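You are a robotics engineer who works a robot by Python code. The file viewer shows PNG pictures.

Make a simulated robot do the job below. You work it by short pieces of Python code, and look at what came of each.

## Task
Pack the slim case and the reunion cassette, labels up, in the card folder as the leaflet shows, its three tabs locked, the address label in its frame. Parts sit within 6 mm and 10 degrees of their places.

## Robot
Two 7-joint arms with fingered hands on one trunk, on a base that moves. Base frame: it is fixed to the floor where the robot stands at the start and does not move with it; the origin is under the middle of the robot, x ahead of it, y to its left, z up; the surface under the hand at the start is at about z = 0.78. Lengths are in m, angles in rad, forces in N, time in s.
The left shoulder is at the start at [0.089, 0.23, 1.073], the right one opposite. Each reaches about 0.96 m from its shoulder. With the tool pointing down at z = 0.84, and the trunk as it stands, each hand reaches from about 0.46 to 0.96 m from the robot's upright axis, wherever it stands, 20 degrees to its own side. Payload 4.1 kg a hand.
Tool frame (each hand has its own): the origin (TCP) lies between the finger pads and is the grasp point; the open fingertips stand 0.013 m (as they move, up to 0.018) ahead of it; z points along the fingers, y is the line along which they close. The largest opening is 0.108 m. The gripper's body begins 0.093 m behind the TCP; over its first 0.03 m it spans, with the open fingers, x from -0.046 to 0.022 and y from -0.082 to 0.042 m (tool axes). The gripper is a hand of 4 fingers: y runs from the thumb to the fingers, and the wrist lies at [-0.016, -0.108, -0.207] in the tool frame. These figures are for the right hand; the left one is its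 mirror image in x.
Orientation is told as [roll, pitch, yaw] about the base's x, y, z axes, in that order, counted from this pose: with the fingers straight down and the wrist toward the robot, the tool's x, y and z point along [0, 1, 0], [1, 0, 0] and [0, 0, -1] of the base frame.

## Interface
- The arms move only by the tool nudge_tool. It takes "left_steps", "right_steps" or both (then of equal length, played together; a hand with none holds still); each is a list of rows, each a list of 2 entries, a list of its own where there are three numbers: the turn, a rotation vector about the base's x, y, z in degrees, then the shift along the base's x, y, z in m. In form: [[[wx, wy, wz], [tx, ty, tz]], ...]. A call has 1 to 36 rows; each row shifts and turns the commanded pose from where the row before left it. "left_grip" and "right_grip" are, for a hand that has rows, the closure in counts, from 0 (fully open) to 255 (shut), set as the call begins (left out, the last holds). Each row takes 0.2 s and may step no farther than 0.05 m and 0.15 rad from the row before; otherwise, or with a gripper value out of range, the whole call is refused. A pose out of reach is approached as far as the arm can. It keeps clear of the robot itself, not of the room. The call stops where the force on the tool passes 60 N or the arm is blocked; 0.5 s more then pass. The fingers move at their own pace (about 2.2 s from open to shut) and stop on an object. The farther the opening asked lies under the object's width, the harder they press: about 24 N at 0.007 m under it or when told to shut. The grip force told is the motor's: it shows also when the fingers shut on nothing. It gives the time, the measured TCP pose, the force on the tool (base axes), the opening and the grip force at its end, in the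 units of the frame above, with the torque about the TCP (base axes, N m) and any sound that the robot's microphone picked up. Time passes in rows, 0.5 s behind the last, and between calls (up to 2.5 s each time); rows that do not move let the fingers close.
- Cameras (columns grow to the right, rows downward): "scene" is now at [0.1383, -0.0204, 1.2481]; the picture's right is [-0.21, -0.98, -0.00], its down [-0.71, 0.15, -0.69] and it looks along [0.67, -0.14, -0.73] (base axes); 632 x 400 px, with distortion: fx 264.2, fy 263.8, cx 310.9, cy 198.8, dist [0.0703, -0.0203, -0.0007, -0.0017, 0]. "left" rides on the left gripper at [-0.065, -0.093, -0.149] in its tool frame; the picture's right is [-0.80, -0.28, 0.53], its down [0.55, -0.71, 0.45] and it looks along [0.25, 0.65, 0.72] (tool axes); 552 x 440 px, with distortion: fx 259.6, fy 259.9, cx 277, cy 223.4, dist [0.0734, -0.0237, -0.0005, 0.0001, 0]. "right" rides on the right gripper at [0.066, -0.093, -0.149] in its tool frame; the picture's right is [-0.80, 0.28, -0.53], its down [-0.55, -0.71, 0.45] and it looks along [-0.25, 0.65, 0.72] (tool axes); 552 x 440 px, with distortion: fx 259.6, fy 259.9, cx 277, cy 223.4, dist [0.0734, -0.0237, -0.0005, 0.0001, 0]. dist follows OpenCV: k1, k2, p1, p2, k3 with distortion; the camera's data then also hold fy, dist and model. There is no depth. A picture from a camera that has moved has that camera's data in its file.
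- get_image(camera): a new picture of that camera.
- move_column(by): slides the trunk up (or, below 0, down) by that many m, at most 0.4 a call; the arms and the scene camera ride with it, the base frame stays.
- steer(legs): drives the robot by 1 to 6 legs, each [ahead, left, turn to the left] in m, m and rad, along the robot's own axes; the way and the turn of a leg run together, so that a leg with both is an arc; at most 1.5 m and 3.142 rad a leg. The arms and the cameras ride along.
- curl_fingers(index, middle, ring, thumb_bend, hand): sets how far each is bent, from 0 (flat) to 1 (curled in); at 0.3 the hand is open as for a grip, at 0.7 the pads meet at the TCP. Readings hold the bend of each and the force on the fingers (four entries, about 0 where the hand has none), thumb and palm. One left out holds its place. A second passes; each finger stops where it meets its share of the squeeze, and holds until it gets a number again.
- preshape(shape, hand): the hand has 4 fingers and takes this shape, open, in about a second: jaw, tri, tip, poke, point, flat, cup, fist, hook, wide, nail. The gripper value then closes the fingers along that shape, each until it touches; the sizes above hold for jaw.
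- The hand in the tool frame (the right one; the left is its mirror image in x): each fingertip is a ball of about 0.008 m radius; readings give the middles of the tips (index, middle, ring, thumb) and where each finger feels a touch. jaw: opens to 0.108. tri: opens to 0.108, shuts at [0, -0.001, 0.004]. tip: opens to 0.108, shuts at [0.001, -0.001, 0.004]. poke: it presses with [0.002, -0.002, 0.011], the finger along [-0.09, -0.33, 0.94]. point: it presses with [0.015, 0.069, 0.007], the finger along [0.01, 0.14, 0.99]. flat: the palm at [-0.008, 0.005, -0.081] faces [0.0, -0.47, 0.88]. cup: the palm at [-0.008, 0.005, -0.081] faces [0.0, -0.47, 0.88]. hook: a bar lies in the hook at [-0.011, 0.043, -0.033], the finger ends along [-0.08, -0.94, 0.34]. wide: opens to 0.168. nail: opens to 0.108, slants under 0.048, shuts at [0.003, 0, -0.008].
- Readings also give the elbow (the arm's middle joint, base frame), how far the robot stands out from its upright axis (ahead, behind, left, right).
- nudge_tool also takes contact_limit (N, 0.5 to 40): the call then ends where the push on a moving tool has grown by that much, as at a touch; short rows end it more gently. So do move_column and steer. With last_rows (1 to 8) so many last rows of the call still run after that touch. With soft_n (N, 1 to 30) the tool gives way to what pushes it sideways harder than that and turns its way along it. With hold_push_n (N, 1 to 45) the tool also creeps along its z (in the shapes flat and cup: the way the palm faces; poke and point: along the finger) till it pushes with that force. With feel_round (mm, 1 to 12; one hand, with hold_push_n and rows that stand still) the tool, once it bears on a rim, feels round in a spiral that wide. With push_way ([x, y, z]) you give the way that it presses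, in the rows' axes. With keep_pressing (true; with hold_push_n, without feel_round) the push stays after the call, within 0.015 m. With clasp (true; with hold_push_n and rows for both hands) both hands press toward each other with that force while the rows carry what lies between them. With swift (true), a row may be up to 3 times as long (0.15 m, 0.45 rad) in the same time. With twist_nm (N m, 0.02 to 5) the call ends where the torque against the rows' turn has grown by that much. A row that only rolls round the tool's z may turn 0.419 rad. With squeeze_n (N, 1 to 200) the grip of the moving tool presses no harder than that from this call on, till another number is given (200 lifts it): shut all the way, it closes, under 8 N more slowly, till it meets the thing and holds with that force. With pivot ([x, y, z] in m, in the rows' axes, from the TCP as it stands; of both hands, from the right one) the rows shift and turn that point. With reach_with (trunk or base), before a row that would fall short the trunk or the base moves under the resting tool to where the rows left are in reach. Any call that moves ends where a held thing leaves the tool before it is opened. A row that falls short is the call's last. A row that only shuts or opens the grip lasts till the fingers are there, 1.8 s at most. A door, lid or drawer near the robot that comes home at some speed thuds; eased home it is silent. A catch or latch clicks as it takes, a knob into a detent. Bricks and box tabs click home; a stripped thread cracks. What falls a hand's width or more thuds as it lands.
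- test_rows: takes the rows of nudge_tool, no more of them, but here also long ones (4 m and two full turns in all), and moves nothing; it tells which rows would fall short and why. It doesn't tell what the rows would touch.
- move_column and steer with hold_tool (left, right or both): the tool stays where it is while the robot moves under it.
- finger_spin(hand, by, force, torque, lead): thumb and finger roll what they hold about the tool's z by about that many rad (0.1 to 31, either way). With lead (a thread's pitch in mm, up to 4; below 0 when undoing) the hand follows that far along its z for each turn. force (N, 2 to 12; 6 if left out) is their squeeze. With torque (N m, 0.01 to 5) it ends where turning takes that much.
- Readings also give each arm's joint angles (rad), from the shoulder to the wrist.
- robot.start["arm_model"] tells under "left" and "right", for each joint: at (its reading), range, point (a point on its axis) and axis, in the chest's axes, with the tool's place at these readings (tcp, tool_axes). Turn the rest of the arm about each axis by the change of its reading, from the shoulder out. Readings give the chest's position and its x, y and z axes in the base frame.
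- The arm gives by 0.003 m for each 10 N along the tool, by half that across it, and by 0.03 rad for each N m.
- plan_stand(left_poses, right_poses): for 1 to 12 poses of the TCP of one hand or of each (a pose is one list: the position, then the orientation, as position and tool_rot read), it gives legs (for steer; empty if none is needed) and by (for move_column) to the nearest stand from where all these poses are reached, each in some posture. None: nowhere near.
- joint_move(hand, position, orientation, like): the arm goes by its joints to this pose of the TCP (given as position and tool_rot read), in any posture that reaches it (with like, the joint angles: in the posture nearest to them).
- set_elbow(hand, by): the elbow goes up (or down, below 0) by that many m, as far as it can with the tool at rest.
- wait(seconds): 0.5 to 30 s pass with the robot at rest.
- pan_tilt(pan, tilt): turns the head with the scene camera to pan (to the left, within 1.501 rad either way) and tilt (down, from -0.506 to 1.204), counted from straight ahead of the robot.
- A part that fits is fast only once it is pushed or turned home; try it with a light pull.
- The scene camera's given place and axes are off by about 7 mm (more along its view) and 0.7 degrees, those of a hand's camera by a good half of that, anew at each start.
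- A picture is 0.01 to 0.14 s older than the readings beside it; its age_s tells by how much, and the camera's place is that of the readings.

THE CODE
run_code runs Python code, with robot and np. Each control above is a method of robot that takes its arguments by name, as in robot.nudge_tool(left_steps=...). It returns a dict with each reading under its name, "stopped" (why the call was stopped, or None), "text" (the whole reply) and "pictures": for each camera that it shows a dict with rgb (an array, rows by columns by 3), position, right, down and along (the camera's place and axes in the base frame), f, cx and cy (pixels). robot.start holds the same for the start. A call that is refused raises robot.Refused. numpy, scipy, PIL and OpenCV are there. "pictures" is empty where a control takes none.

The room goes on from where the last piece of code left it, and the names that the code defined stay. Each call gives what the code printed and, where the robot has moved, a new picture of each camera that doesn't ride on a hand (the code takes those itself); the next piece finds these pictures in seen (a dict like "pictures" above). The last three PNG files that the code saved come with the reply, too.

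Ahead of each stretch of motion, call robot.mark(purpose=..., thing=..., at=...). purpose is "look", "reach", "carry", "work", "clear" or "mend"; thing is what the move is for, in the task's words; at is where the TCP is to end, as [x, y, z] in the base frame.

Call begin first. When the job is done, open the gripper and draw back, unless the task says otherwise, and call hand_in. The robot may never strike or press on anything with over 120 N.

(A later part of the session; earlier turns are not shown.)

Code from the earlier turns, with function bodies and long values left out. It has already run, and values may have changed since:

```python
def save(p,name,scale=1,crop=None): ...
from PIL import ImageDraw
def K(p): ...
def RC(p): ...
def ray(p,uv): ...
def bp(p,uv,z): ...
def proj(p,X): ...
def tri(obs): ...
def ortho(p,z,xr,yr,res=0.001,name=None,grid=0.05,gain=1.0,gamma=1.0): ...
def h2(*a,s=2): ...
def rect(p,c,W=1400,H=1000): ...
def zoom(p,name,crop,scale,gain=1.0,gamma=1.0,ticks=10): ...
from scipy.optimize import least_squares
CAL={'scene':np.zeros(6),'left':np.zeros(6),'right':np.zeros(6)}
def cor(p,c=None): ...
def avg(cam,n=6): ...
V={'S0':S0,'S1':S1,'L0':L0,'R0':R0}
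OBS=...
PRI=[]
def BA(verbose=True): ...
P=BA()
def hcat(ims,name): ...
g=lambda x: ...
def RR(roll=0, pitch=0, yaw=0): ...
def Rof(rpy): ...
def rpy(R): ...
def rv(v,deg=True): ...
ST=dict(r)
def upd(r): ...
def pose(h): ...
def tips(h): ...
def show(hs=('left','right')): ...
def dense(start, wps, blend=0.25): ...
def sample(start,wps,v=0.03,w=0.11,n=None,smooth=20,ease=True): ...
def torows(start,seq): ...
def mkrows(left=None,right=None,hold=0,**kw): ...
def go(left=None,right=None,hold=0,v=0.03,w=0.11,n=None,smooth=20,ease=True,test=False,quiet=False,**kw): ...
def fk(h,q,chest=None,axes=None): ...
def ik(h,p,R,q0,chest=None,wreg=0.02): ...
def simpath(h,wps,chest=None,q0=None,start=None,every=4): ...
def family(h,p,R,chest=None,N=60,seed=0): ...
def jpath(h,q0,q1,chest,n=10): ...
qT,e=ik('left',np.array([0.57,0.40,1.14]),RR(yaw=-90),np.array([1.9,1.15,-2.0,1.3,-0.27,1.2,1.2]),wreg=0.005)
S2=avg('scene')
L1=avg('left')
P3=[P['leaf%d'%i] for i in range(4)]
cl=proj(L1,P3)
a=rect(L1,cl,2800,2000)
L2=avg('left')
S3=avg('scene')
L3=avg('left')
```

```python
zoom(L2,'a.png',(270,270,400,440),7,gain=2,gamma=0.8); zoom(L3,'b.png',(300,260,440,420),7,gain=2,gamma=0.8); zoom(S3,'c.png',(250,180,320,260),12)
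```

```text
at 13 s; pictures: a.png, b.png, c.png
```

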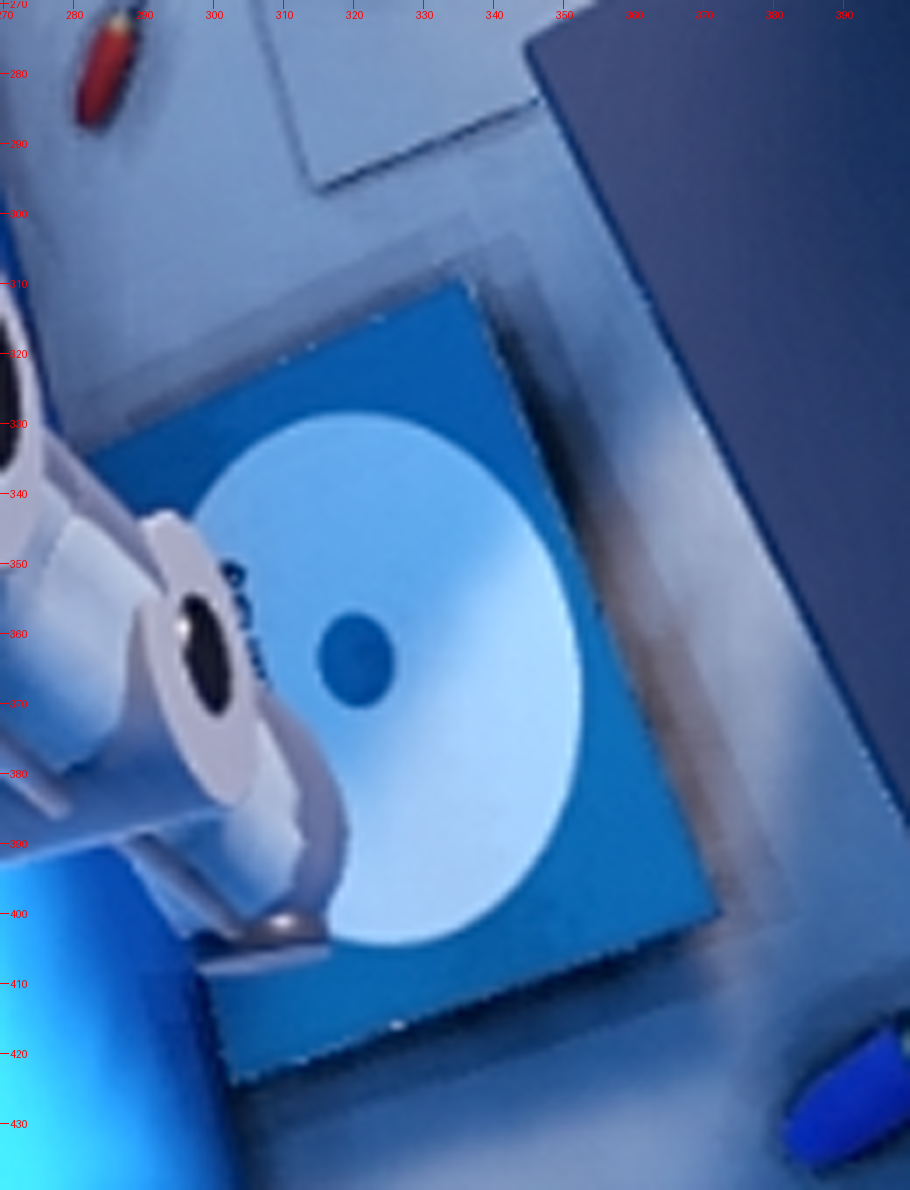

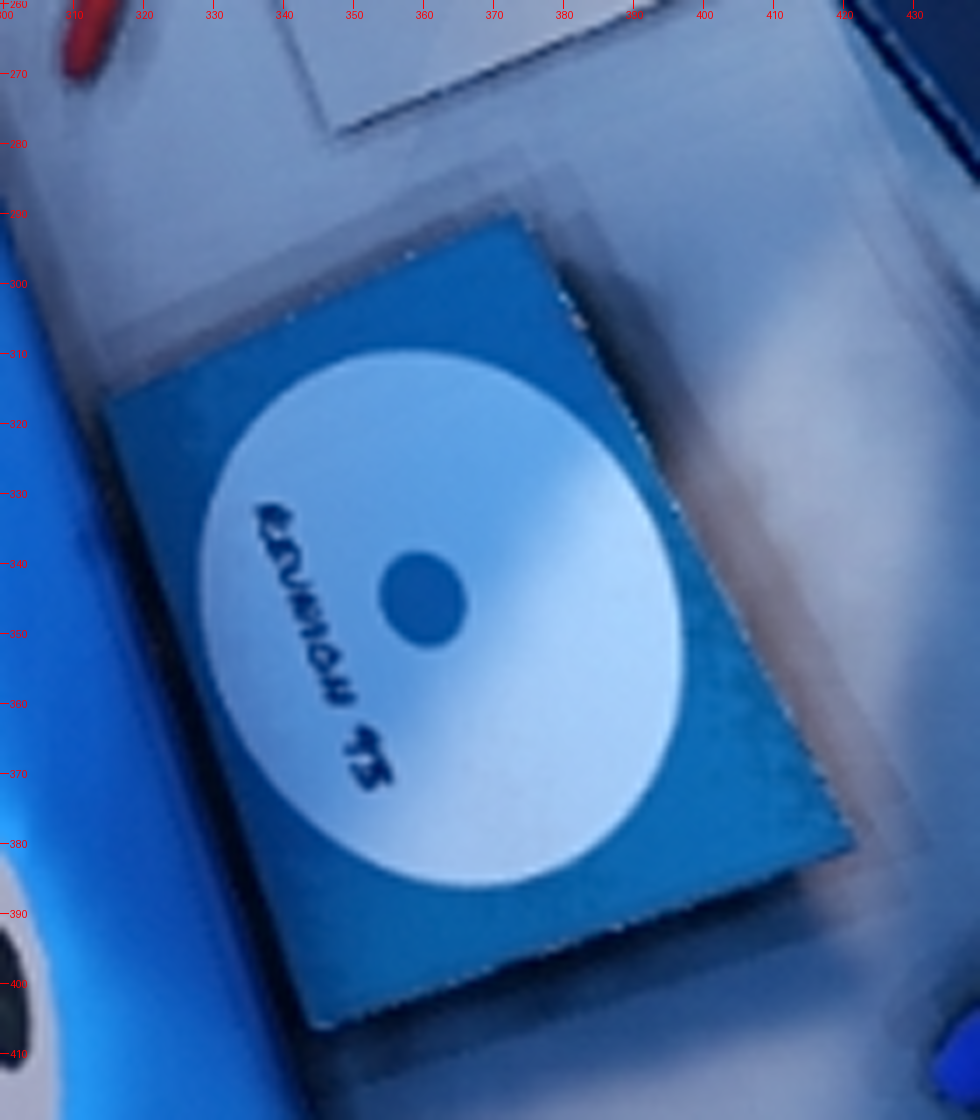

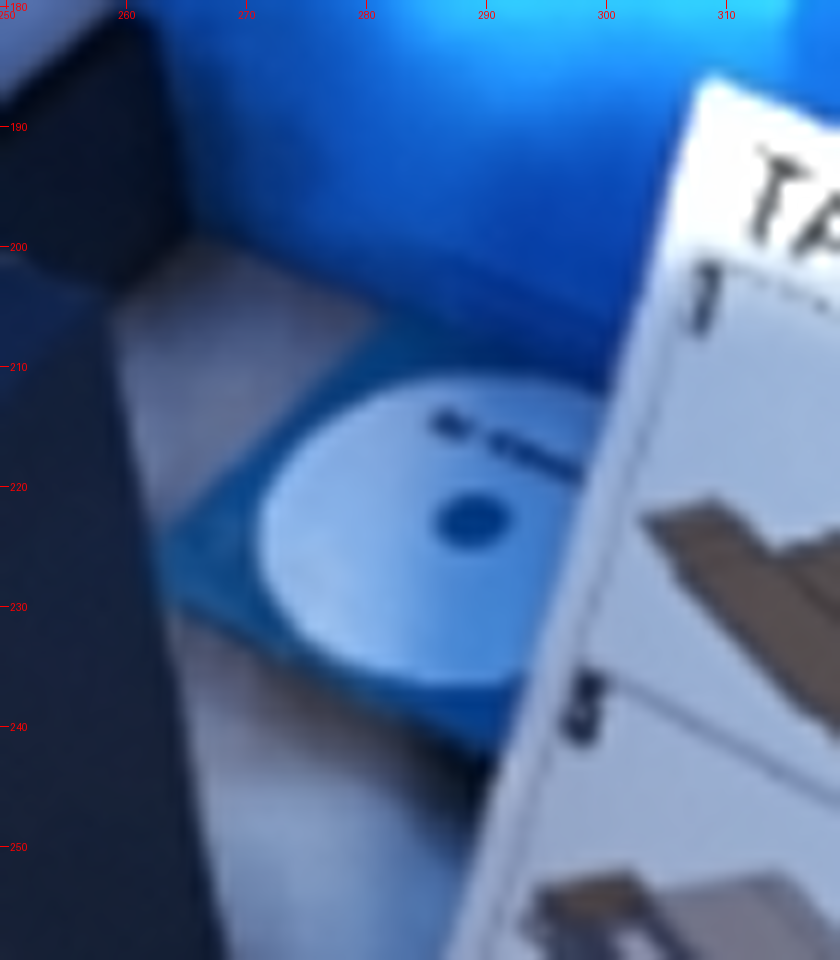

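```python
OBS['disc'].update(L2=(320.3,363.8),L3=(359.8,345.1),S2=(300.6,208),S3=(288.7,223))
OBS['scFL'].update(L2=(302.3,424),L3=(344,406.3))
OBS['scNL']={'L2':(372,399.5),'L3':(421,379.7)}
OBS['scNR']={'L2':(335.3,309.7),'L3':(373,290)}
OBS['scFR']={'L0':(186,378.7),'L3':(314,317)}
OBS['footL']={'L0':(217.5,425.5),'L2':(314.8,296.7),'L3':(347.3,278.7)}
OBS['leaf0'].update(L1=(189.5,354),L3=(305.5,205.5),S2=(322.8,168),S3=(308.3,185.7))
OBS['leaf1'].update(L1=(521,223.5),L2=(234,90),L3=(260,65.5),S2=(531,246.3))
OBS['reelL'].update(R1=(98,181.3),S2=(512.3,298.7))
OBS['reelR'].update(R1=(164.2,216.3),S2=(583.3,322))
OBS['spk']={'L2':(344.6,276),'L3':(410,240.5),'S2':(277,186),'S3':(258,204.5),'S1':(271,131)}
OBS['fin'].update(R1=(147.5,327)); OBS['flapFL'].update(R1=(103,311.5)); OBS['flapNL'].update(R1=(37.5,390.5)); OBS['fFL'].update(R1=(206.7,239.3))
OBS['alabFR'].update(R1=(64,282.5))
P=BA()
```

```text
{'scene': array([ 0.0034,  0.0006, -0.0086, -0.0061,  0.0028,  0.0138]), 'left': array([-0.0022, -0.0015,  0.0003,  0.0046, -0.0031, -0.0017]), 'right': array([-0.0007,  0.0085, -0.0015, -0.0002, -0.001 , -0.0009])} cost 28.658410816004622
reelL [ 0.6498 -0.2221  0.8061] {'L0': [-0.3, 0.3], 'R0': [0.1, 0.1], 'S0': [0.0, -0.0], 'S1': [-0.0, -0.5], 'R1': [-0.1, 0.3], 'S2': [0.6, 0.1]}
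reelR [ 0.6582 -0.3499  0.8069] {'R0': [0.2, -0.2], 'S0': [0.2, 0.1], 'R1': [-0.1, 0.1], 'S2': [-0.2, 0.1]}
clabFL [ 0.6768 -0.2457  0.8071] {'L0': [-0.1, 0.1], 'R0': [-0.1, 0.2], 'S0': [0.3, 0.4], 'S1': [0.3, -0.6]}
clabFR [ 0.6806 -0.3229  0.8088] {'R0': [0.1, -0.2], 'S0': [0.1, 0.3]}
winFL [ 0.6723 -0.1995  0.807 ] {'L0': [0.1, -0.1], 'R0': [-0.1, -0.0], 'S0': [-0.1, 0.2]}
winNL [ 0.624  -0.2031  0.8067] {'L0': [0.0, -0.1], 'R0': [-0.1, 0.0], 'S0': [-0.0, -0.0]}
casFL [ 0.6956 -0.1901  0.8055] {'L0': [-0.0, 0.1], 'R0': [0.1, -0.0]}
casFR [ 0.7084 -0.3743  0.8081] {'R0': [-0.1, 0.3], 'S0': [-0.2, -0.6]}
casNRb [ 0.6073 -0.3818  0.7833] {'R0': [0.0, -0.1], 'S0': [0.1, 0.2]}
foot [ 0.6089 -0.1545  0.7829] {'L0': [-0.0, 0.0], 'R0': [0.0, -0.0]}
alabFR [ 0.4634 -0.3134  0.8592] {'R0': [-0.2, -0.1], 'S0': [0.2, 0.3], 'R1': [0.4, -0.0]}
fFL [ 0.6795 -0.4465  0.783 ] {'R0': [0.2, 0.4], 'S0': [0.2, 0.1], 'R1': [-0.3, -0.8]}
flapFL [ 0.466  -0.3685  0.782 ] {'R0': [0.4, 0.2], 'S0': [0.0, 0.0], 'R1': [-0.5, -0.2]}
fin [ 0.4733 -0.442   0.7829] {'R0': [-0.2, 0.5], 'S0': [-0.1, -0.2], 'R1': [0.2, -0.5]}
flapNL [ 0.3534 -0.3663  0.7824] {'R0': [0.0, 0.4], 'S0': [-0.3, -0.2], 'R1': [0.0, -0.3]}
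disc [0.6944 0.3839 0.8056] {'L0': [0.1, 0.5], 'S0': [0.6, -0.5], 'S1': [-0.1, 0.1], 'L2': [-0.3, 0.2], 'L3': [0.3, 0.1], 'S2': [-0.1, 0.1], 'S3': [0.1, -0.2]}
scFL [0.76   0.4482 0.8046] {'L0': [0.6, -0.3], 'S0': [-0.5, -0.3], 'S1': [-0.3, -0.4], 'L2': [-0.0, -0.1], 'L3': [0.3, -0.1]}
leaf0 [0.6243 0.2695 1.044 ] {'S0': [-0.2, -0.4], 'S1': [-0.0, 0.4], 'L1': [-0.2, -0.2], 'L3': [0.2, 0.0], 'S2': [0.2, 0.5], 'S3': [0.3, 0.1]}
leaf1 [ 0.5679 -0.1505  1.0454] {'S0': [-0.2, -0.2], 'S1': [-0.9, 0.3], 'L1': [-0.1, -0.5], 'L2': [-0.3, -0.5], 'L3': [0.6, -0.2], 'S2': [0.6, 0.4]}
leaf2 [ 0.4215 -0.1311  0.7772] {'S0': [0.1, 0.6], 'S1': [0.2, -0.4]}
leaf3 [0.4725 0.2841 0.7834] {'S0': [-0.0, -0.3], 'S1': [-0.1, 0.3]}
scNL [0.6379 0.4543 0.7958] {'L2': [-0.1, -0.1], 'L3': [0.1, 0.1]}
scNR [0.6292 0.3137 0.8016] {'L2': [-0.1, -0.1], 'L3': [0.1, 0.1]}
scFR [0.7509 0.3074 0.8064] {'L0': [-0.1, -0.3], 'L3': [0.4, -0.1]}
footL [0.6638 0.2635 0.7831] {'L0': [0.4, 0.7], 'L2': [-0.7, 0.2], 'L3': [-0.3, 0.3]}
spk [0.5506 0.3608 1.0067] {'L2': [-0.4, -0.1], 'L3': [0.2, 0.1], 'S2': [0.0, 0.3], 'S3': [0.7, 0.4], 'S1': [-1.0, -0.3]}
at 13 s; pictures: none, as the robot has not moved
```

```python
L3=V['L3']
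for z in (0.8,0.805,0.81):
    C=bp(L3,[OBS[k]['L3'] for k in('scFL','scNL','scNR','scFR')],z)
    print(z,np.round(C[:,:2],4).tolist(),np.round(np.linalg.norm(C-np.roll(C,1,0),axis=1),4),C.mean(0),np.degrees(np.arctan2(*(C[0]+C[3]-C[1]-C[2])[[1,0]])),np.degrees(np.arctan2(*(C[0]+C[1]-C[2]-C[3])[[1,0]]))-90)
print('wall',bp(L3,[(301,291),(340,410),(285,245)],0.781))
print('devices',tri([(V['S3'],(258,163.5)),(V['S2'],(270,155.5))]))
print(ST['left_fingertips'])
```

```text
0.8 [[0.7622, 0.4478], [0.6374, 0.4545], [0.6293, 0.3129], [0.7539, 0.3048]] [0.1432 0.1251 0.1418 0.1249] [0.69570716 0.37999983 0.8       ] -3.3783183152779106 -3.299104586199121
0.805 [[0.7604, 0.4482], [0.6368, 0.4549], [0.6288, 0.3147], [0.7522, 0.3067]] [0.1418 0.1238 0.1404 0.1236] [0.69456266 0.38113101 0.805     ] -3.3783183152778946 -3.299104586199121
0.81 [[0.7586, 0.4487], [0.6363, 0.4552], [0.6284, 0.3165], [0.7504, 0.3086]] [0.1403 0.1225 0.1389 0.1223] [0.69341817 0.38226219 0.81      ] -3.3783183152779053 -3.2991045861991353
wall [[0.76641449 0.23450972 0.781     ]
 [0.77802558 0.44838691 0.781     ]
 [0.76178384 0.10414283 0.781     ]]
devices (array([0.88707945, 0.6397249 , 0.83973688]), [array([0.5, 0.6]), array([-0.4, -0.6])])
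[[-0.008, 0.0887, -0.0174], [0.01, 0.0901, -0.0183], [0.0275, 0.0893, -0.0215], [0.0099, -0.0894, -0.0147]]
at 13 s; pictures: none, as the robot has not moved
```

```python
Rg=RR(yaw=-93.3)
go(left=[((0.685,0.397,1.07),Rg),((0.687,0.383,0.875),Rg)],left_grip=40,v=0.028)
print(ST['left_fingertips'],ST['left_bend'])
L4=avg('left'); S4=avg('scene'); V.update(L4=L4,S4=S4)
zoom(L4,'a.png',(0,0,552,440),2,gain=1.5,gamma=0.8,ticks=50); zoom(S4,'c.png',(100,50,400,300),4,ticks=20)
```

```text
t 16.3 stopped None base [0.0794, 0.0001, 0.0] chest [0.081, -0.0002, 1.1928]
left pos [0.6871, 0.3813, 0.8738] rpy [  0.1   0.  -93.3] F [0.0, 0.0, 0.3] M [-0.01, 0.0, 0.0] w 0.1415 gf 0.0 wide
   elbow [0.4129, 0.531, 1.2409] q [1.389, 1.236, -2.039, 1.239, -0.323, 1.04, 1.131] ff [0.1, 0.1, 0.0, 0.1, 0.0, 0.0]
   tips [[0.6744, 0.3038, 0.881], [0.6923, 0.3027, 0.8801], [0.71, 0.3003, 0.8848], [0.7017, 0.4601, 0.8798]]
  >> left joints allow a turn about the tool's z of: [4.712, -4.189]
[[-0.0082, 0.0781, -0.0072], [0.0098, 0.0782, -0.0063], [0.0276, 0.0795, -0.0109], [0.01, -0.0795, -0.006]] [0.22, 0.22, 0.2, 0.0]
at 16 s; pictures: scene, a.png, c.png
```

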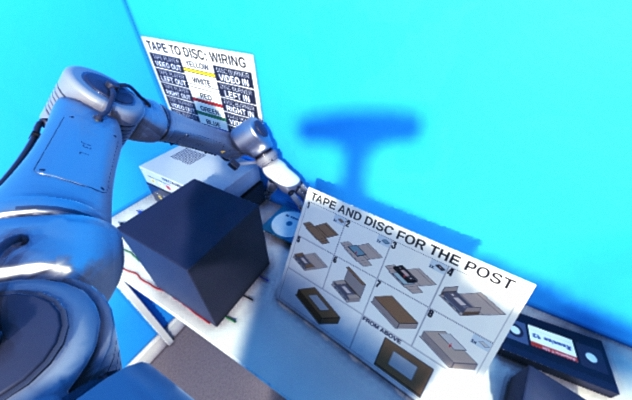

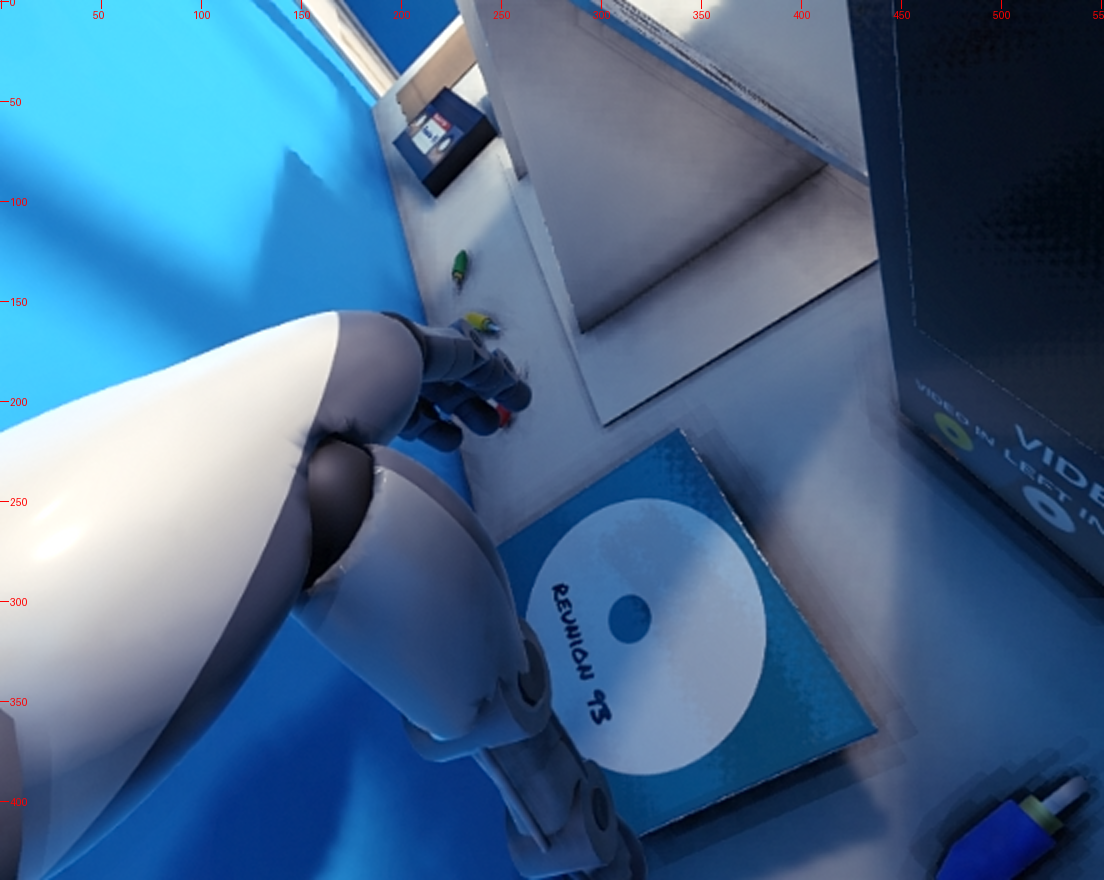

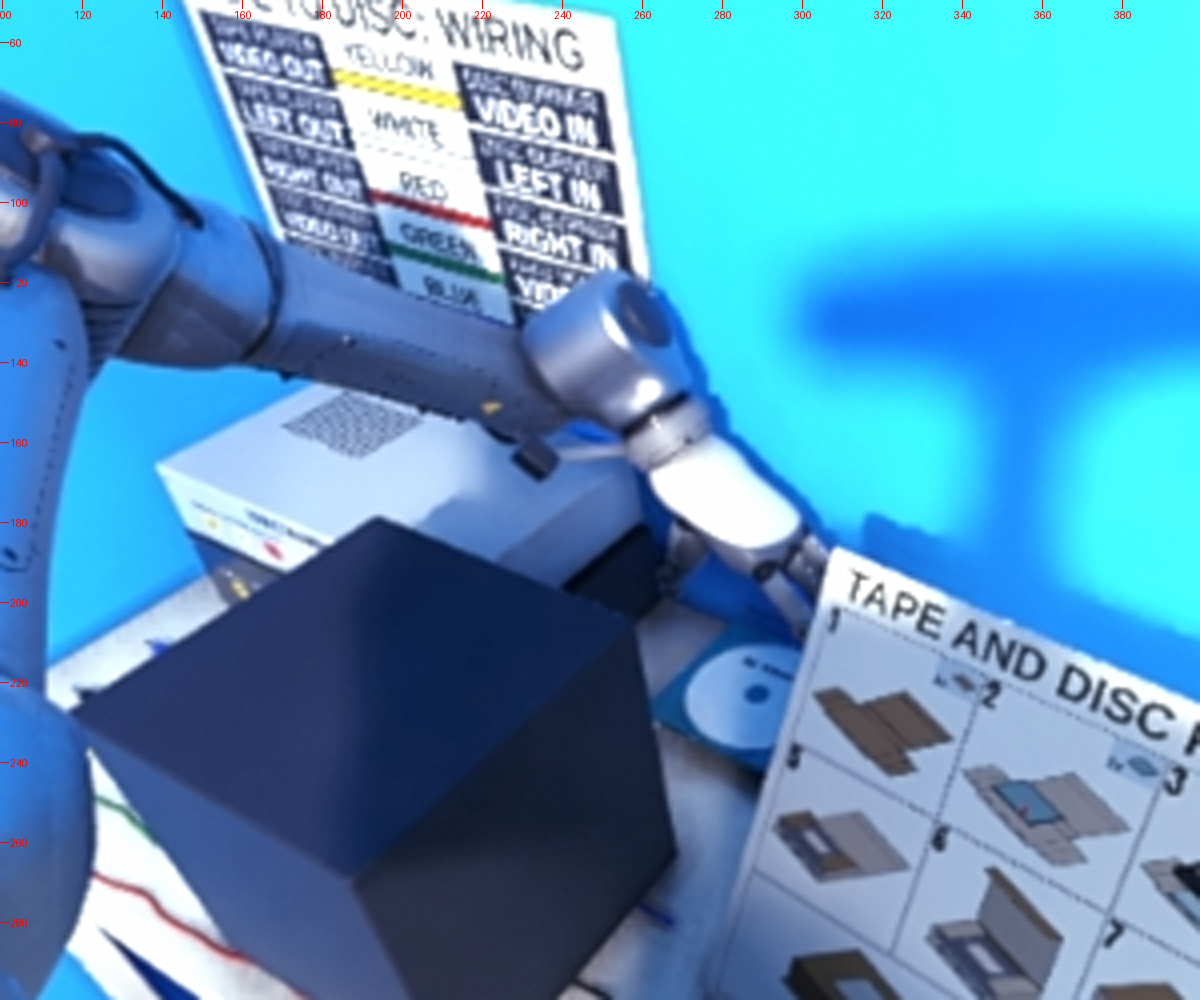

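```python
def snap(cam,name):
    p=avg(cam); p['st']=dict(ST); V[name]=p; return p
def overlay(p,name,crop,scale,pts=(),balls=(),lines=(),gain=1.3,gamma=0.8,ticks=10):
    I=zoom(p,name,crop,scale,gain,gamma,ticks); d=ImageDraw.Draw(I)
    T=lambda uv:((uv[0]-crop[0]+0.5)*scale,(uv[1]-crop[1]+0.5)*scale)
    for X in pts:
        x,y=T(proj(p,X)[0]); d.line([(x-5,y),(x+5,y)],fill=(255,0,0)); d.line([(x,y-5),(x,y+5)],fill=(255,0,0))
    for X in balls:
        X=np.array(X); n=X-p['position']; n/=np.linalg.norm(n); a=np.cross(n,[0.3,0.5,0.8]); a/=np.linalg.norm(a); b=np.cross(n,a)
        d.line([T(u) for u in proj(p,[X+0.008*(a*np.cos(t)+b*np.sin(t)) for t in np.linspace(0,6.283,30)])],fill=(0,255,0))
    for L in lines:
        L=np.array(L,float); Q=np.concatenate([np.linspace(L[i],L[i+1],10) for i in range(len(L)-1)])
        d.line([T(u) for u in proj(p,Q)],fill=(255,255,0))
    I.save(name); return I
overlay(L4,'a.png',(190,150,450,440),4.5,balls=tips('left'),pts=[P[k] for k in('disc','scNL','scNR','footL')],gain=2)
```

```text
at 16 s; pictures: a.png
```

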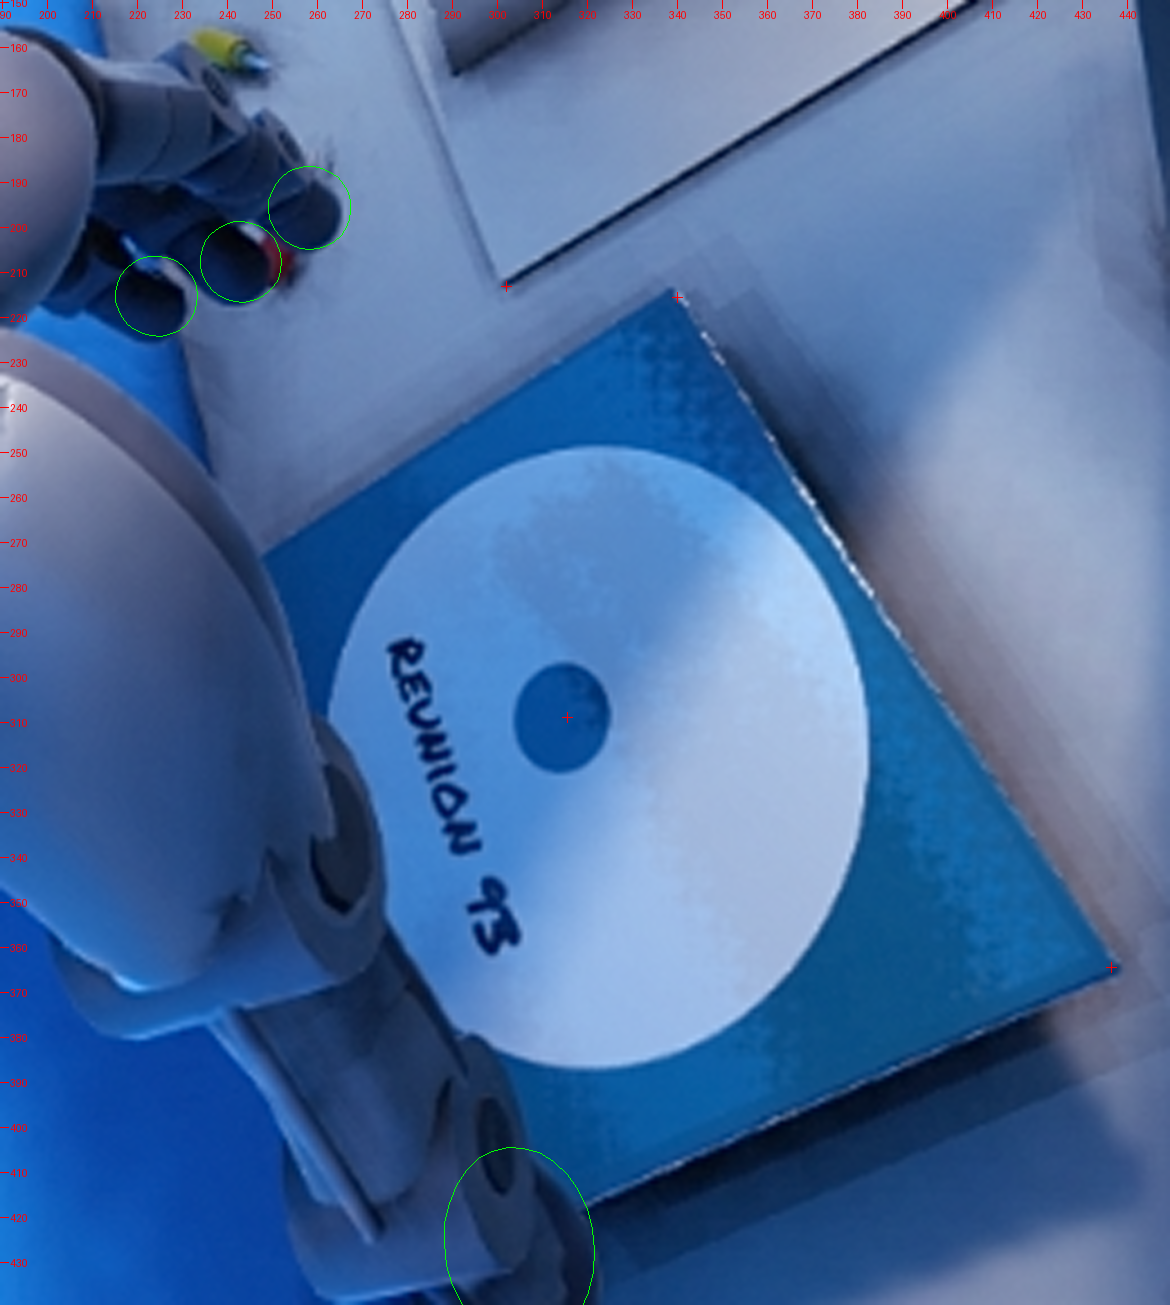

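```python
T4=tips('left')
for k,uv,X in zip(('ti','tm','tr'),[(256.3,197.3),(241,209),(222.5,217)],T4):
    pass
KN=[('L4',(256.3,197.3),T4[0]),('L4',(241,209),T4[1]),('L4',(222.5,217),T4[2])]
def BA(verbose=True,only=None):
    names=list(OBS); cams=list(CAL)
    X0=[tri([(cor(V[v]),np.array(uv)) for v,uv in OBS[n].items()])[0] for n in names]
    x0=np.r_[np.concatenate([CAL[c] for c in cams]),np.ravel(X0)]
    sig={'scene':np.array([.004,.004,.007,.008,.008,.008]),'left':np.array([.002,.002,.004,.005,.005,.005]),'right':np.array([.002,.002,.004,.005,.005,.005])}
    byv={v:[(i,OBS[n][v]) for i,n in enumerate(names) if v in OBS[n]] for v in V}
    def f(x):
        C={c:x[6*i:6*i+6] for i,c in enumerate(cams)}; X=x[18:].reshape(-1,3); res=[]
        for v,l in byv.items():
            if not l: continue
            q=cor(V[v],C[V[v]['cam']]); res.append(((proj(q,X[[i for i,_ in l]])-np.array([u for _,u in l]))/0.6).ravel())
        for v,uv,Xk in KN: res.append((proj(cor(V[v],C[V[v]['cam']]),Xk)[0]-uv)/1.0)
        for c in cams: res.append(C[c]/sig[c])
        P=dict(zip(names,X))
        for g in PRI: res.append(np.atleast_1d(g(P)))
        return np.concatenate(res)
    s=least_squares(f,x0,loss='soft_l1',f_scale=2.5,x_scale=0.01)
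    for i,c in enumerate(cams): CAL[c]=s.x[6*i:6*i+6]
    P=dict(zip(names,s.x[18:].reshape(-1,3)))
    for v in V: V[v]=cor(V[v])
    if verbose:
        print({c:np.round(CAL[c],4) for c in cams},'cost',s.cost)
        for n in (only or names): print(n,np.round(P[n],4),{v:np.round(proj(V[v],P[n])[0]-uv,1).tolist() for v,uv in OBS[n].items()})
        print('known',[np.round(proj(V[v],X)[0]-uv,1).tolist() for v,uv,X in KN])
    return P
OBS['disc']['L4']=(314.4,308.8); OBS['scNL']['L4']=(437.3,363.7); OBS['scNR']['L4']=(339.5,213.5); OBS['footL']['L4']=(301.7,213)
P=BA(only=['disc','scFL','scNL','scNR','scFR','footL','foot','fin','flapNL','reelL','reelR'])
```

```text
{'scene': array([ 0.0036,  0.0007, -0.0085, -0.0062,  0.0027,  0.0136]), 'left': array([-0.0005, -0.0026,  0.0009,  0.0028, -0.0062, -0.002 ]), 'right': array([-0.0003,  0.0082, -0.0007, -0.0014, -0.0005, -0.001 ])} cost 36.13012895199787
disc [0.6939 0.3833 0.806 ] {'L0': [0.0, 0.5], 'S0': [0.6, -0.6], 'S1': [-0.0, 0.1], 'L2': [-0.4, 0.0], 'L3': [0.2, 0.0], 'S2': [-0.1, 0.1], 'S3': [0.1, -0.1], 'L4': [0.1, 0.2]}
scFL [0.7593 0.4479 0.8048] {'L0': [0.7, -0.2], 'S0': [-0.6, -0.3], 'S1': [-0.4, -0.4], 'L2': [-0.1, -0.1], 'L3': [0.3, -0.1]}
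scNL [0.6356 0.4543 0.8025] {'L2': [-0.2, -0.1], 'L3': [0.7, -0.0], 'L4': [-0.2, 0.1]}
scNR [0.6275 0.3156 0.8076] {'L2': [-0.2, -0.1], 'L3': [0.5, -0.0], 'L4': [-0.2, 0.1]}
scFR [0.7507 0.3071 0.8064] {'L0': [-0.1, -0.3], 'L3': [0.3, -0.1]}
footL [0.6636 0.263  0.783 ] {'L0': [0.4, 0.7], 'L2': [-0.7, 0.1], 'L3': [-0.3, 0.2], 'L4': [-0.1, 0.1]}
foot [ 0.6098 -0.1551  0.7822] {'L0': [-0.0, 0.0], 'R0': [0.0, -0.0]}
fin [ 0.4739 -0.4428  0.7821] {'R0': [-0.2, 0.6], 'S0': [-0.1, -0.3], 'R1': [0.2, -0.5]}
flapNL [ 0.3539 -0.3669  0.7816] {'R0': [0.0, 0.5], 'S0': [-0.4, -0.3], 'R1': [0.0, -0.3]}
reelL [ 0.6509 -0.2228  0.8051] {'L0': [-0.3, 0.3], 'R0': [0.1, 0.1], 'S0': [0.1, -0.1], 'S1': [-0.0, -0.5], 'R1': [-0.1, 0.2], 'S2': [0.7, 0.1]}
reelR [ 0.6592 -0.3507  0.8059] {'R0': [0.2, -0.1], 'S0': [0.3, 0.1], 'R1': [-0.1, -0.0], 'S2': [-0.2, 0.1]}
known [[0.8, -0.9], [0.9, -0.6], [0.6, -1.0]]
at 16 s; pictures: none, as the robot has not moved
```

```python
robot.mark(purpose='reach',thing='slim case',at=[0.685,0.381,0.796])
go(left=[((0.685,0.3808,0.815),Rg)],left_grip=20,v=0.025,quiet=True)
go(left=[((0.685,0.3808,0.7958),Rg)],v=0.005,contact_limit=4,ease=False)
L5=snap('left','L5')
overlay(L5,'a.png',(150,100,552,440),3,balls=tips('left'),pts=[P[k] for k in('disc','scNL','scNR','footL')],gain=2,ticks=20)
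```

```text
t 18.7 stopped None base [0.0793, 0.0001, 0.0] chest [0.0821, 0.0002, 1.196]
left pos [0.6836, 0.3817, 0.7957] rpy [ -0.3   0.3 -93.3] F [0.4, -0.3, -0.5] M [0.0, 0.03, 0.01] w 0.1535 gf 0.1 wide
   elbow [0.4277, 0.5189, 1.1959] q [1.26, 1.138, -2.046, 1.15, -0.258, 0.976, 1.026] ff [0.0, 0.1, 0.0, 0.0, 0.0, 0.0]
   tips [[0.6696, 0.2973, 0.8082], [0.6878, 0.297, 0.8087], [0.7069, 0.2944, 0.8104], [0.698, 0.4651, 0.8081]]
  >> left joints allow a turn about the tool's z of: [6.283, -3.665]
at 19 s; pictures: scene, a.png
```

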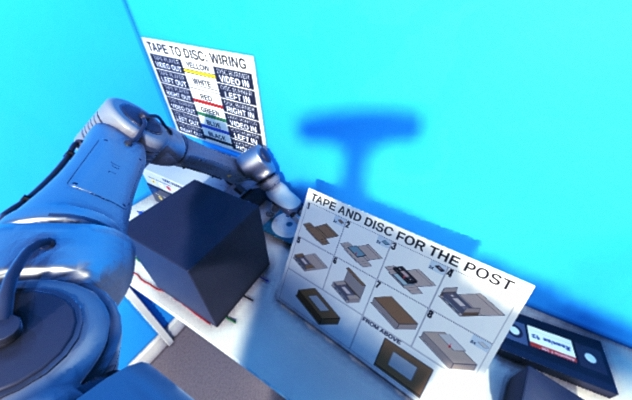

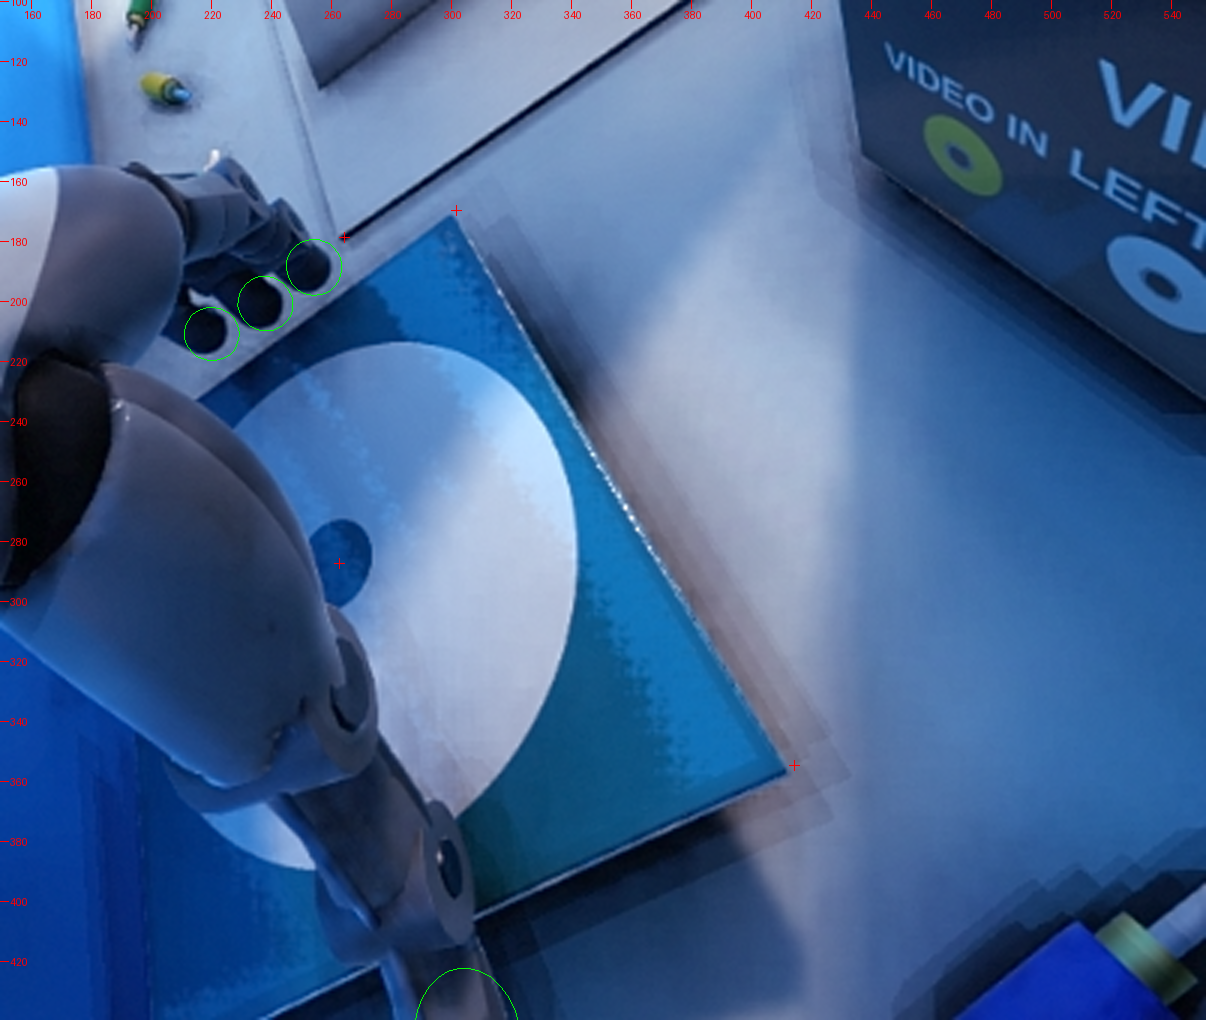

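```python
OBS['scNL']['L5']=(411.3,356.3); OBS['scNR']['L5']=(300.3,171.3); OBS['footL']['L5']=(263.5,179); OBS['disc']['L5']=(262.5,287)
T5=tips('left'); KN+=[('L5',(251.5,188.7),T5[0]),('L5',(235.3,200),T5[1]),('L5',(217,210),T5[2])]
P=BA(only=['disc','scFL','scNL','scNR','scFR','footL','foot','fin','flapNL','reelL','reelR'])
```

```text
{'scene': array([ 0.0038,  0.0015, -0.0079, -0.006 ,  0.0022,  0.0138]), 'left': array([ 0.0009, -0.0027,  0.0018,  0.0014, -0.0081, -0.0009]), 'right': array([-0.0007,  0.0086,  0.    , -0.0012, -0.0007, -0.0012])} cost 48.946211089540945
disc [0.6933 0.3834 0.8055] {'L0': [0.2, 0.7], 'S0': [0.6, -0.6], 'S1': [-0.1, 0.0], 'L2': [-0.1, -0.2], 'L3': [0.5, -0.2], 'S2': [-0.1, 0.1], 'S3': [0.0, -0.1], 'L4': [-0.0, 0.1], 'L5': [-0.2, 0.2]}
scFL [0.7592 0.4481 0.8045] {'L0': [0.9, -0.3], 'S0': [-0.7, -0.5], 'S1': [-0.4, -0.5], 'L2': [-0.0, -0.2], 'L3': [0.4, -0.1]}
scNL [0.6358 0.4545 0.8039] {'L2': [-0.6, 0.0], 'L3': [0.6, 0.1], 'L4': [-1.2, 0.8], 'L5': [0.7, -0.6]}
scNR [0.628  0.3152 0.8058] {'L2': [-0.2, -0.1], 'L3': [0.4, -0.0], 'L4': [-0.8, 0.7], 'L5': [0.5, -0.5]}
scFR [0.7506 0.3074 0.806 ] {'L0': [-0.2, -0.3], 'L3': [0.4, -0.1]}
footL [0.6637 0.2633 0.7825] {'L0': [0.3, 0.6], 'L2': [-0.5, 0.1], 'L3': [-0.1, 0.2], 'L4': [-0.4, 0.2], 'L5': [0.2, -0.1]}
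foot [ 0.61   -0.155   0.7811] {'L0': [-0.0, 0.1], 'R0': [0.1, -0.0]}
fin [ 0.4741 -0.4428  0.7808] {'R0': [-0.3, 0.6], 'S0': [-0.1, -0.3], 'R1': [0.3, -0.5]}
flapNL [ 0.3539 -0.3669  0.7803] {'R0': [0.0, 0.5], 'S0': [-0.4, -0.3], 'R1': [0.0, -0.4]}
reelL [ 0.651  -0.2226  0.8039] {'L0': [-0.3, 0.3], 'R0': [0.1, 0.2], 'S0': [0.1, -0.0], 'S1': [-0.0, -0.5], 'R1': [-0.1, 0.2], 'S2': [0.7, 0.1]}
reelR [ 0.6594 -0.3506  0.8046] {'R0': [0.2, -0.1], 'S0': [0.2, 0.1], 'R1': [-0.1, -0.0], 'S2': [-0.1, 0.0]}
known [[-0.5, -1.2], [-0.4, -0.8], [-0.7, -1.2], [1.5, -0.4], [1.4, 0.5], [1.9, 0.6]]
at 19 s; pictures: none, as the robot has not moved
```

```python
Z=[[0,0,0],[0,0,0]]
def grip(h,count,rows=1,**kw):
    r=upd(robot.nudge_tool(**{h+'_steps':[Z]*rows,h+'_grip':count},**kw)); show(h); return r
r=grip('left',70,rows=4,squeeze_n=9)
print(r['text'])
L6=snap('left','L6')
overlay(L6,'a.png',(150,100,552,440),3,balls=tips('left'),pts=[P[k] for k in('disc','scNL','scNR','footL')],gain=2,ticks=20)
```

```text
t 20.6 stopped None base [0.0793, 0.0001, 0.0] chest [0.0816, -0.0002, 1.196]
left pos [0.6839, 0.3819, 0.7971] rpy [ -0.3   0.3 -93.3] F [-0.3, -0.4, 3.0] M [0.04, 0.01, 0.02] w 0.1397 gf 8.9 wide
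   elbow [0.4271, 0.5182, 1.1971] q [1.262, 1.138, -2.047, 1.154, -0.26, 0.974, 1.028] ff [5.1, 1.6, 0.6, 0.0, 7.2, 0.0]
   tips [[0.671, 0.3052, 0.8032], [0.69, 0.3044, 0.8027], [0.7084, 0.3032, 0.8065], [0.698, 0.4592, 0.8036]]
  >> left_mean force: [0.1, -0.08, 2.26]
  >> left_touch: [[-0.0088, 0.0709, -0.0085], [0.0096, 0.0708, -0.0059], [0.028, 0.0709, -0.0089], [0.0093, -0.0712, -0.0075]]
  >> right_mean force: [0.06, -0.17, -0.08]
  >> left joints allow a turn about the tool's z of: [6.283, -3.665]
t: 20.6
left_position: [0.6839, 0.3819, 0.7971]
left_tool_rot: [-0.006, 0.005, -1.628]
left_contact_force: [-0.3, -0.4, 3.0]
left_mean force: [0.1, -0.08, 2.26]
left_moment: [0.04, 0.01, 0.02]
left_grip_width: 0.1397
left_finger_force: 8.9
left_shape: wide
left_bend: [0.22, 0.22, 0.21, 0.0]
left_finger forces: [5.1, 1.6, 0.6, 0.0, 7.2, 0.0]
left_fingertips: [[-0.0085, 0.0773, -0.0064], [0.0105, 0.077, -0.006], [0.0289, 0.0771, -0.01], [0.0096, -0.078, -0.0062]]
left_touch: [[-0.0088, 0.0709, -0.0085], [0.0096, 0.0708, -0.0059], [0.028, 0.0709, -0.0089], [0.0093, -0.0712, -0.0075]]
left_joint angles: [1.262, 1.138, -2.047, 1.154, -0.26, 0.974, 1.028]
left_elbow: [0.4271, 0.5182, 1.1971]
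right_position: [0.5423, -0.4702, 1.1639]
right_tool_rot: [0.001, 0.001, 0.001]
right_contact_force: [-0.8, 1.0, -0.5]
right_mean force: [0.06, -0.17, -0.08]
right_moment: [-0.01, -0.03, 0.0]
right_grip_width: 0.1076
right_finger_force: 0.1
right_shape: jaw
right_bend: [0.3, 0.3, 0.3, 0.3]
right_finger forces: [0.0, 0.0, 0.0, 0.0, 0.1, 0.1]
right_fingertips: [[0.0088, 0.0615, 0.0046], [-0.0097, 0.0616, 0.005], [-0.0267, 0.0619, -0.0005], [-0.0072, -0.0603, 0.0018]]
right_joint angles: [0.04, 1.477, 0.567, 2.304, 1.478, -1.593, 0.689]
right_elbow: [0.1787, -0.6206, 1.179]
left joints allow a turn about the tool's z of: [6.283, -3.665]
trunk travel left (down, up): [-0.7, 0.24]
robot x, y, heading: [0.0793, 0.0001, 0.0]
stands out: [0.679, 0.289, 0.606, 0.697]
chest position: [0.0816, -0.0002, 1.196]
chest axes: [[1.0, 0.0, -0.003], [0.0, 1.0, 0.0005], [0.003, -0.0005, 1.0]]
head pan, tilt: [0.501, 0.698]
at 21 s; pictures: scene, a.png
```

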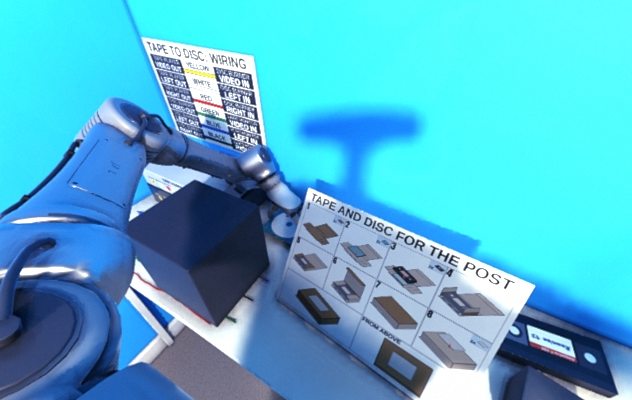

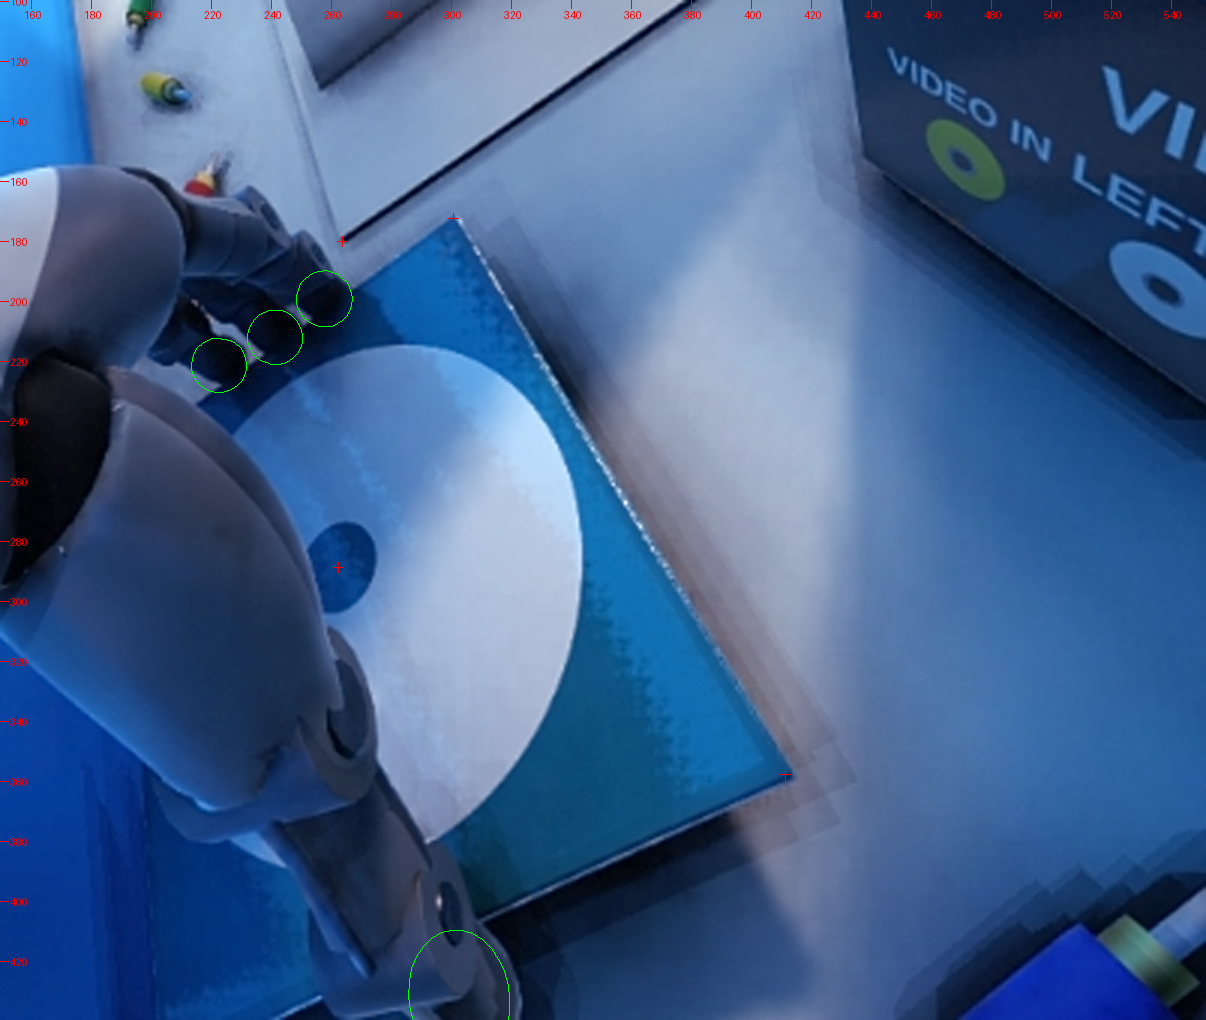

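```python
robot.mark(purpose='carry',thing='slim case',at=[0.417,-0.539,0.78])
go(left=[((0.683,0.382,0.812),Rg),((0.678,0.386,0.85),Rg)],v=0.012,hold=2)
L7=snap('left','L7')
overlay(L7,'a.png',(150,100,552,440),3,balls=tips('left'),gain=2,ticks=20)
```

```text
t 22.9 stopped None base [0.0794, 0.0001, 0.0] chest [0.082, 0.0002, 1.196]
left pos [0.6765, 0.3862, 0.85] rpy [ -0.1  -0.1 -93.3] F [-0.8, -0.7, -0.9] M [0.02, 0.01, -0.04] w 0.1395 gf 9.2 wide
   elbow [0.413, 0.5308, 1.2325] q [1.346, 1.23, -2.046, 1.248, -0.309, 1.005, 1.091] ff [5.8, 2.2, 0.0, 0.0, 7.4, 0.1]
   tips [[0.6628, 0.3109, 0.8555], [0.6809, 0.3097, 0.8552], [0.699, 0.3077, 0.8596], [0.6906, 0.4635, 0.856]]
  >> left_mean force: [-0.08, -0.25, -0.67]
  >> left_touch: [[-0.0092, 0.0702, -0.0069], [0.0087, 0.0701, -0.0047], -, [0.0085, -0.0718, -0.0062]]
  >> right_mean force: [0.14, 0.19, -0.16]
  >> left joints allow a turn about the tool's z of: [5.76, -4.014]
at 23 s; pictures: scene, a.png
```

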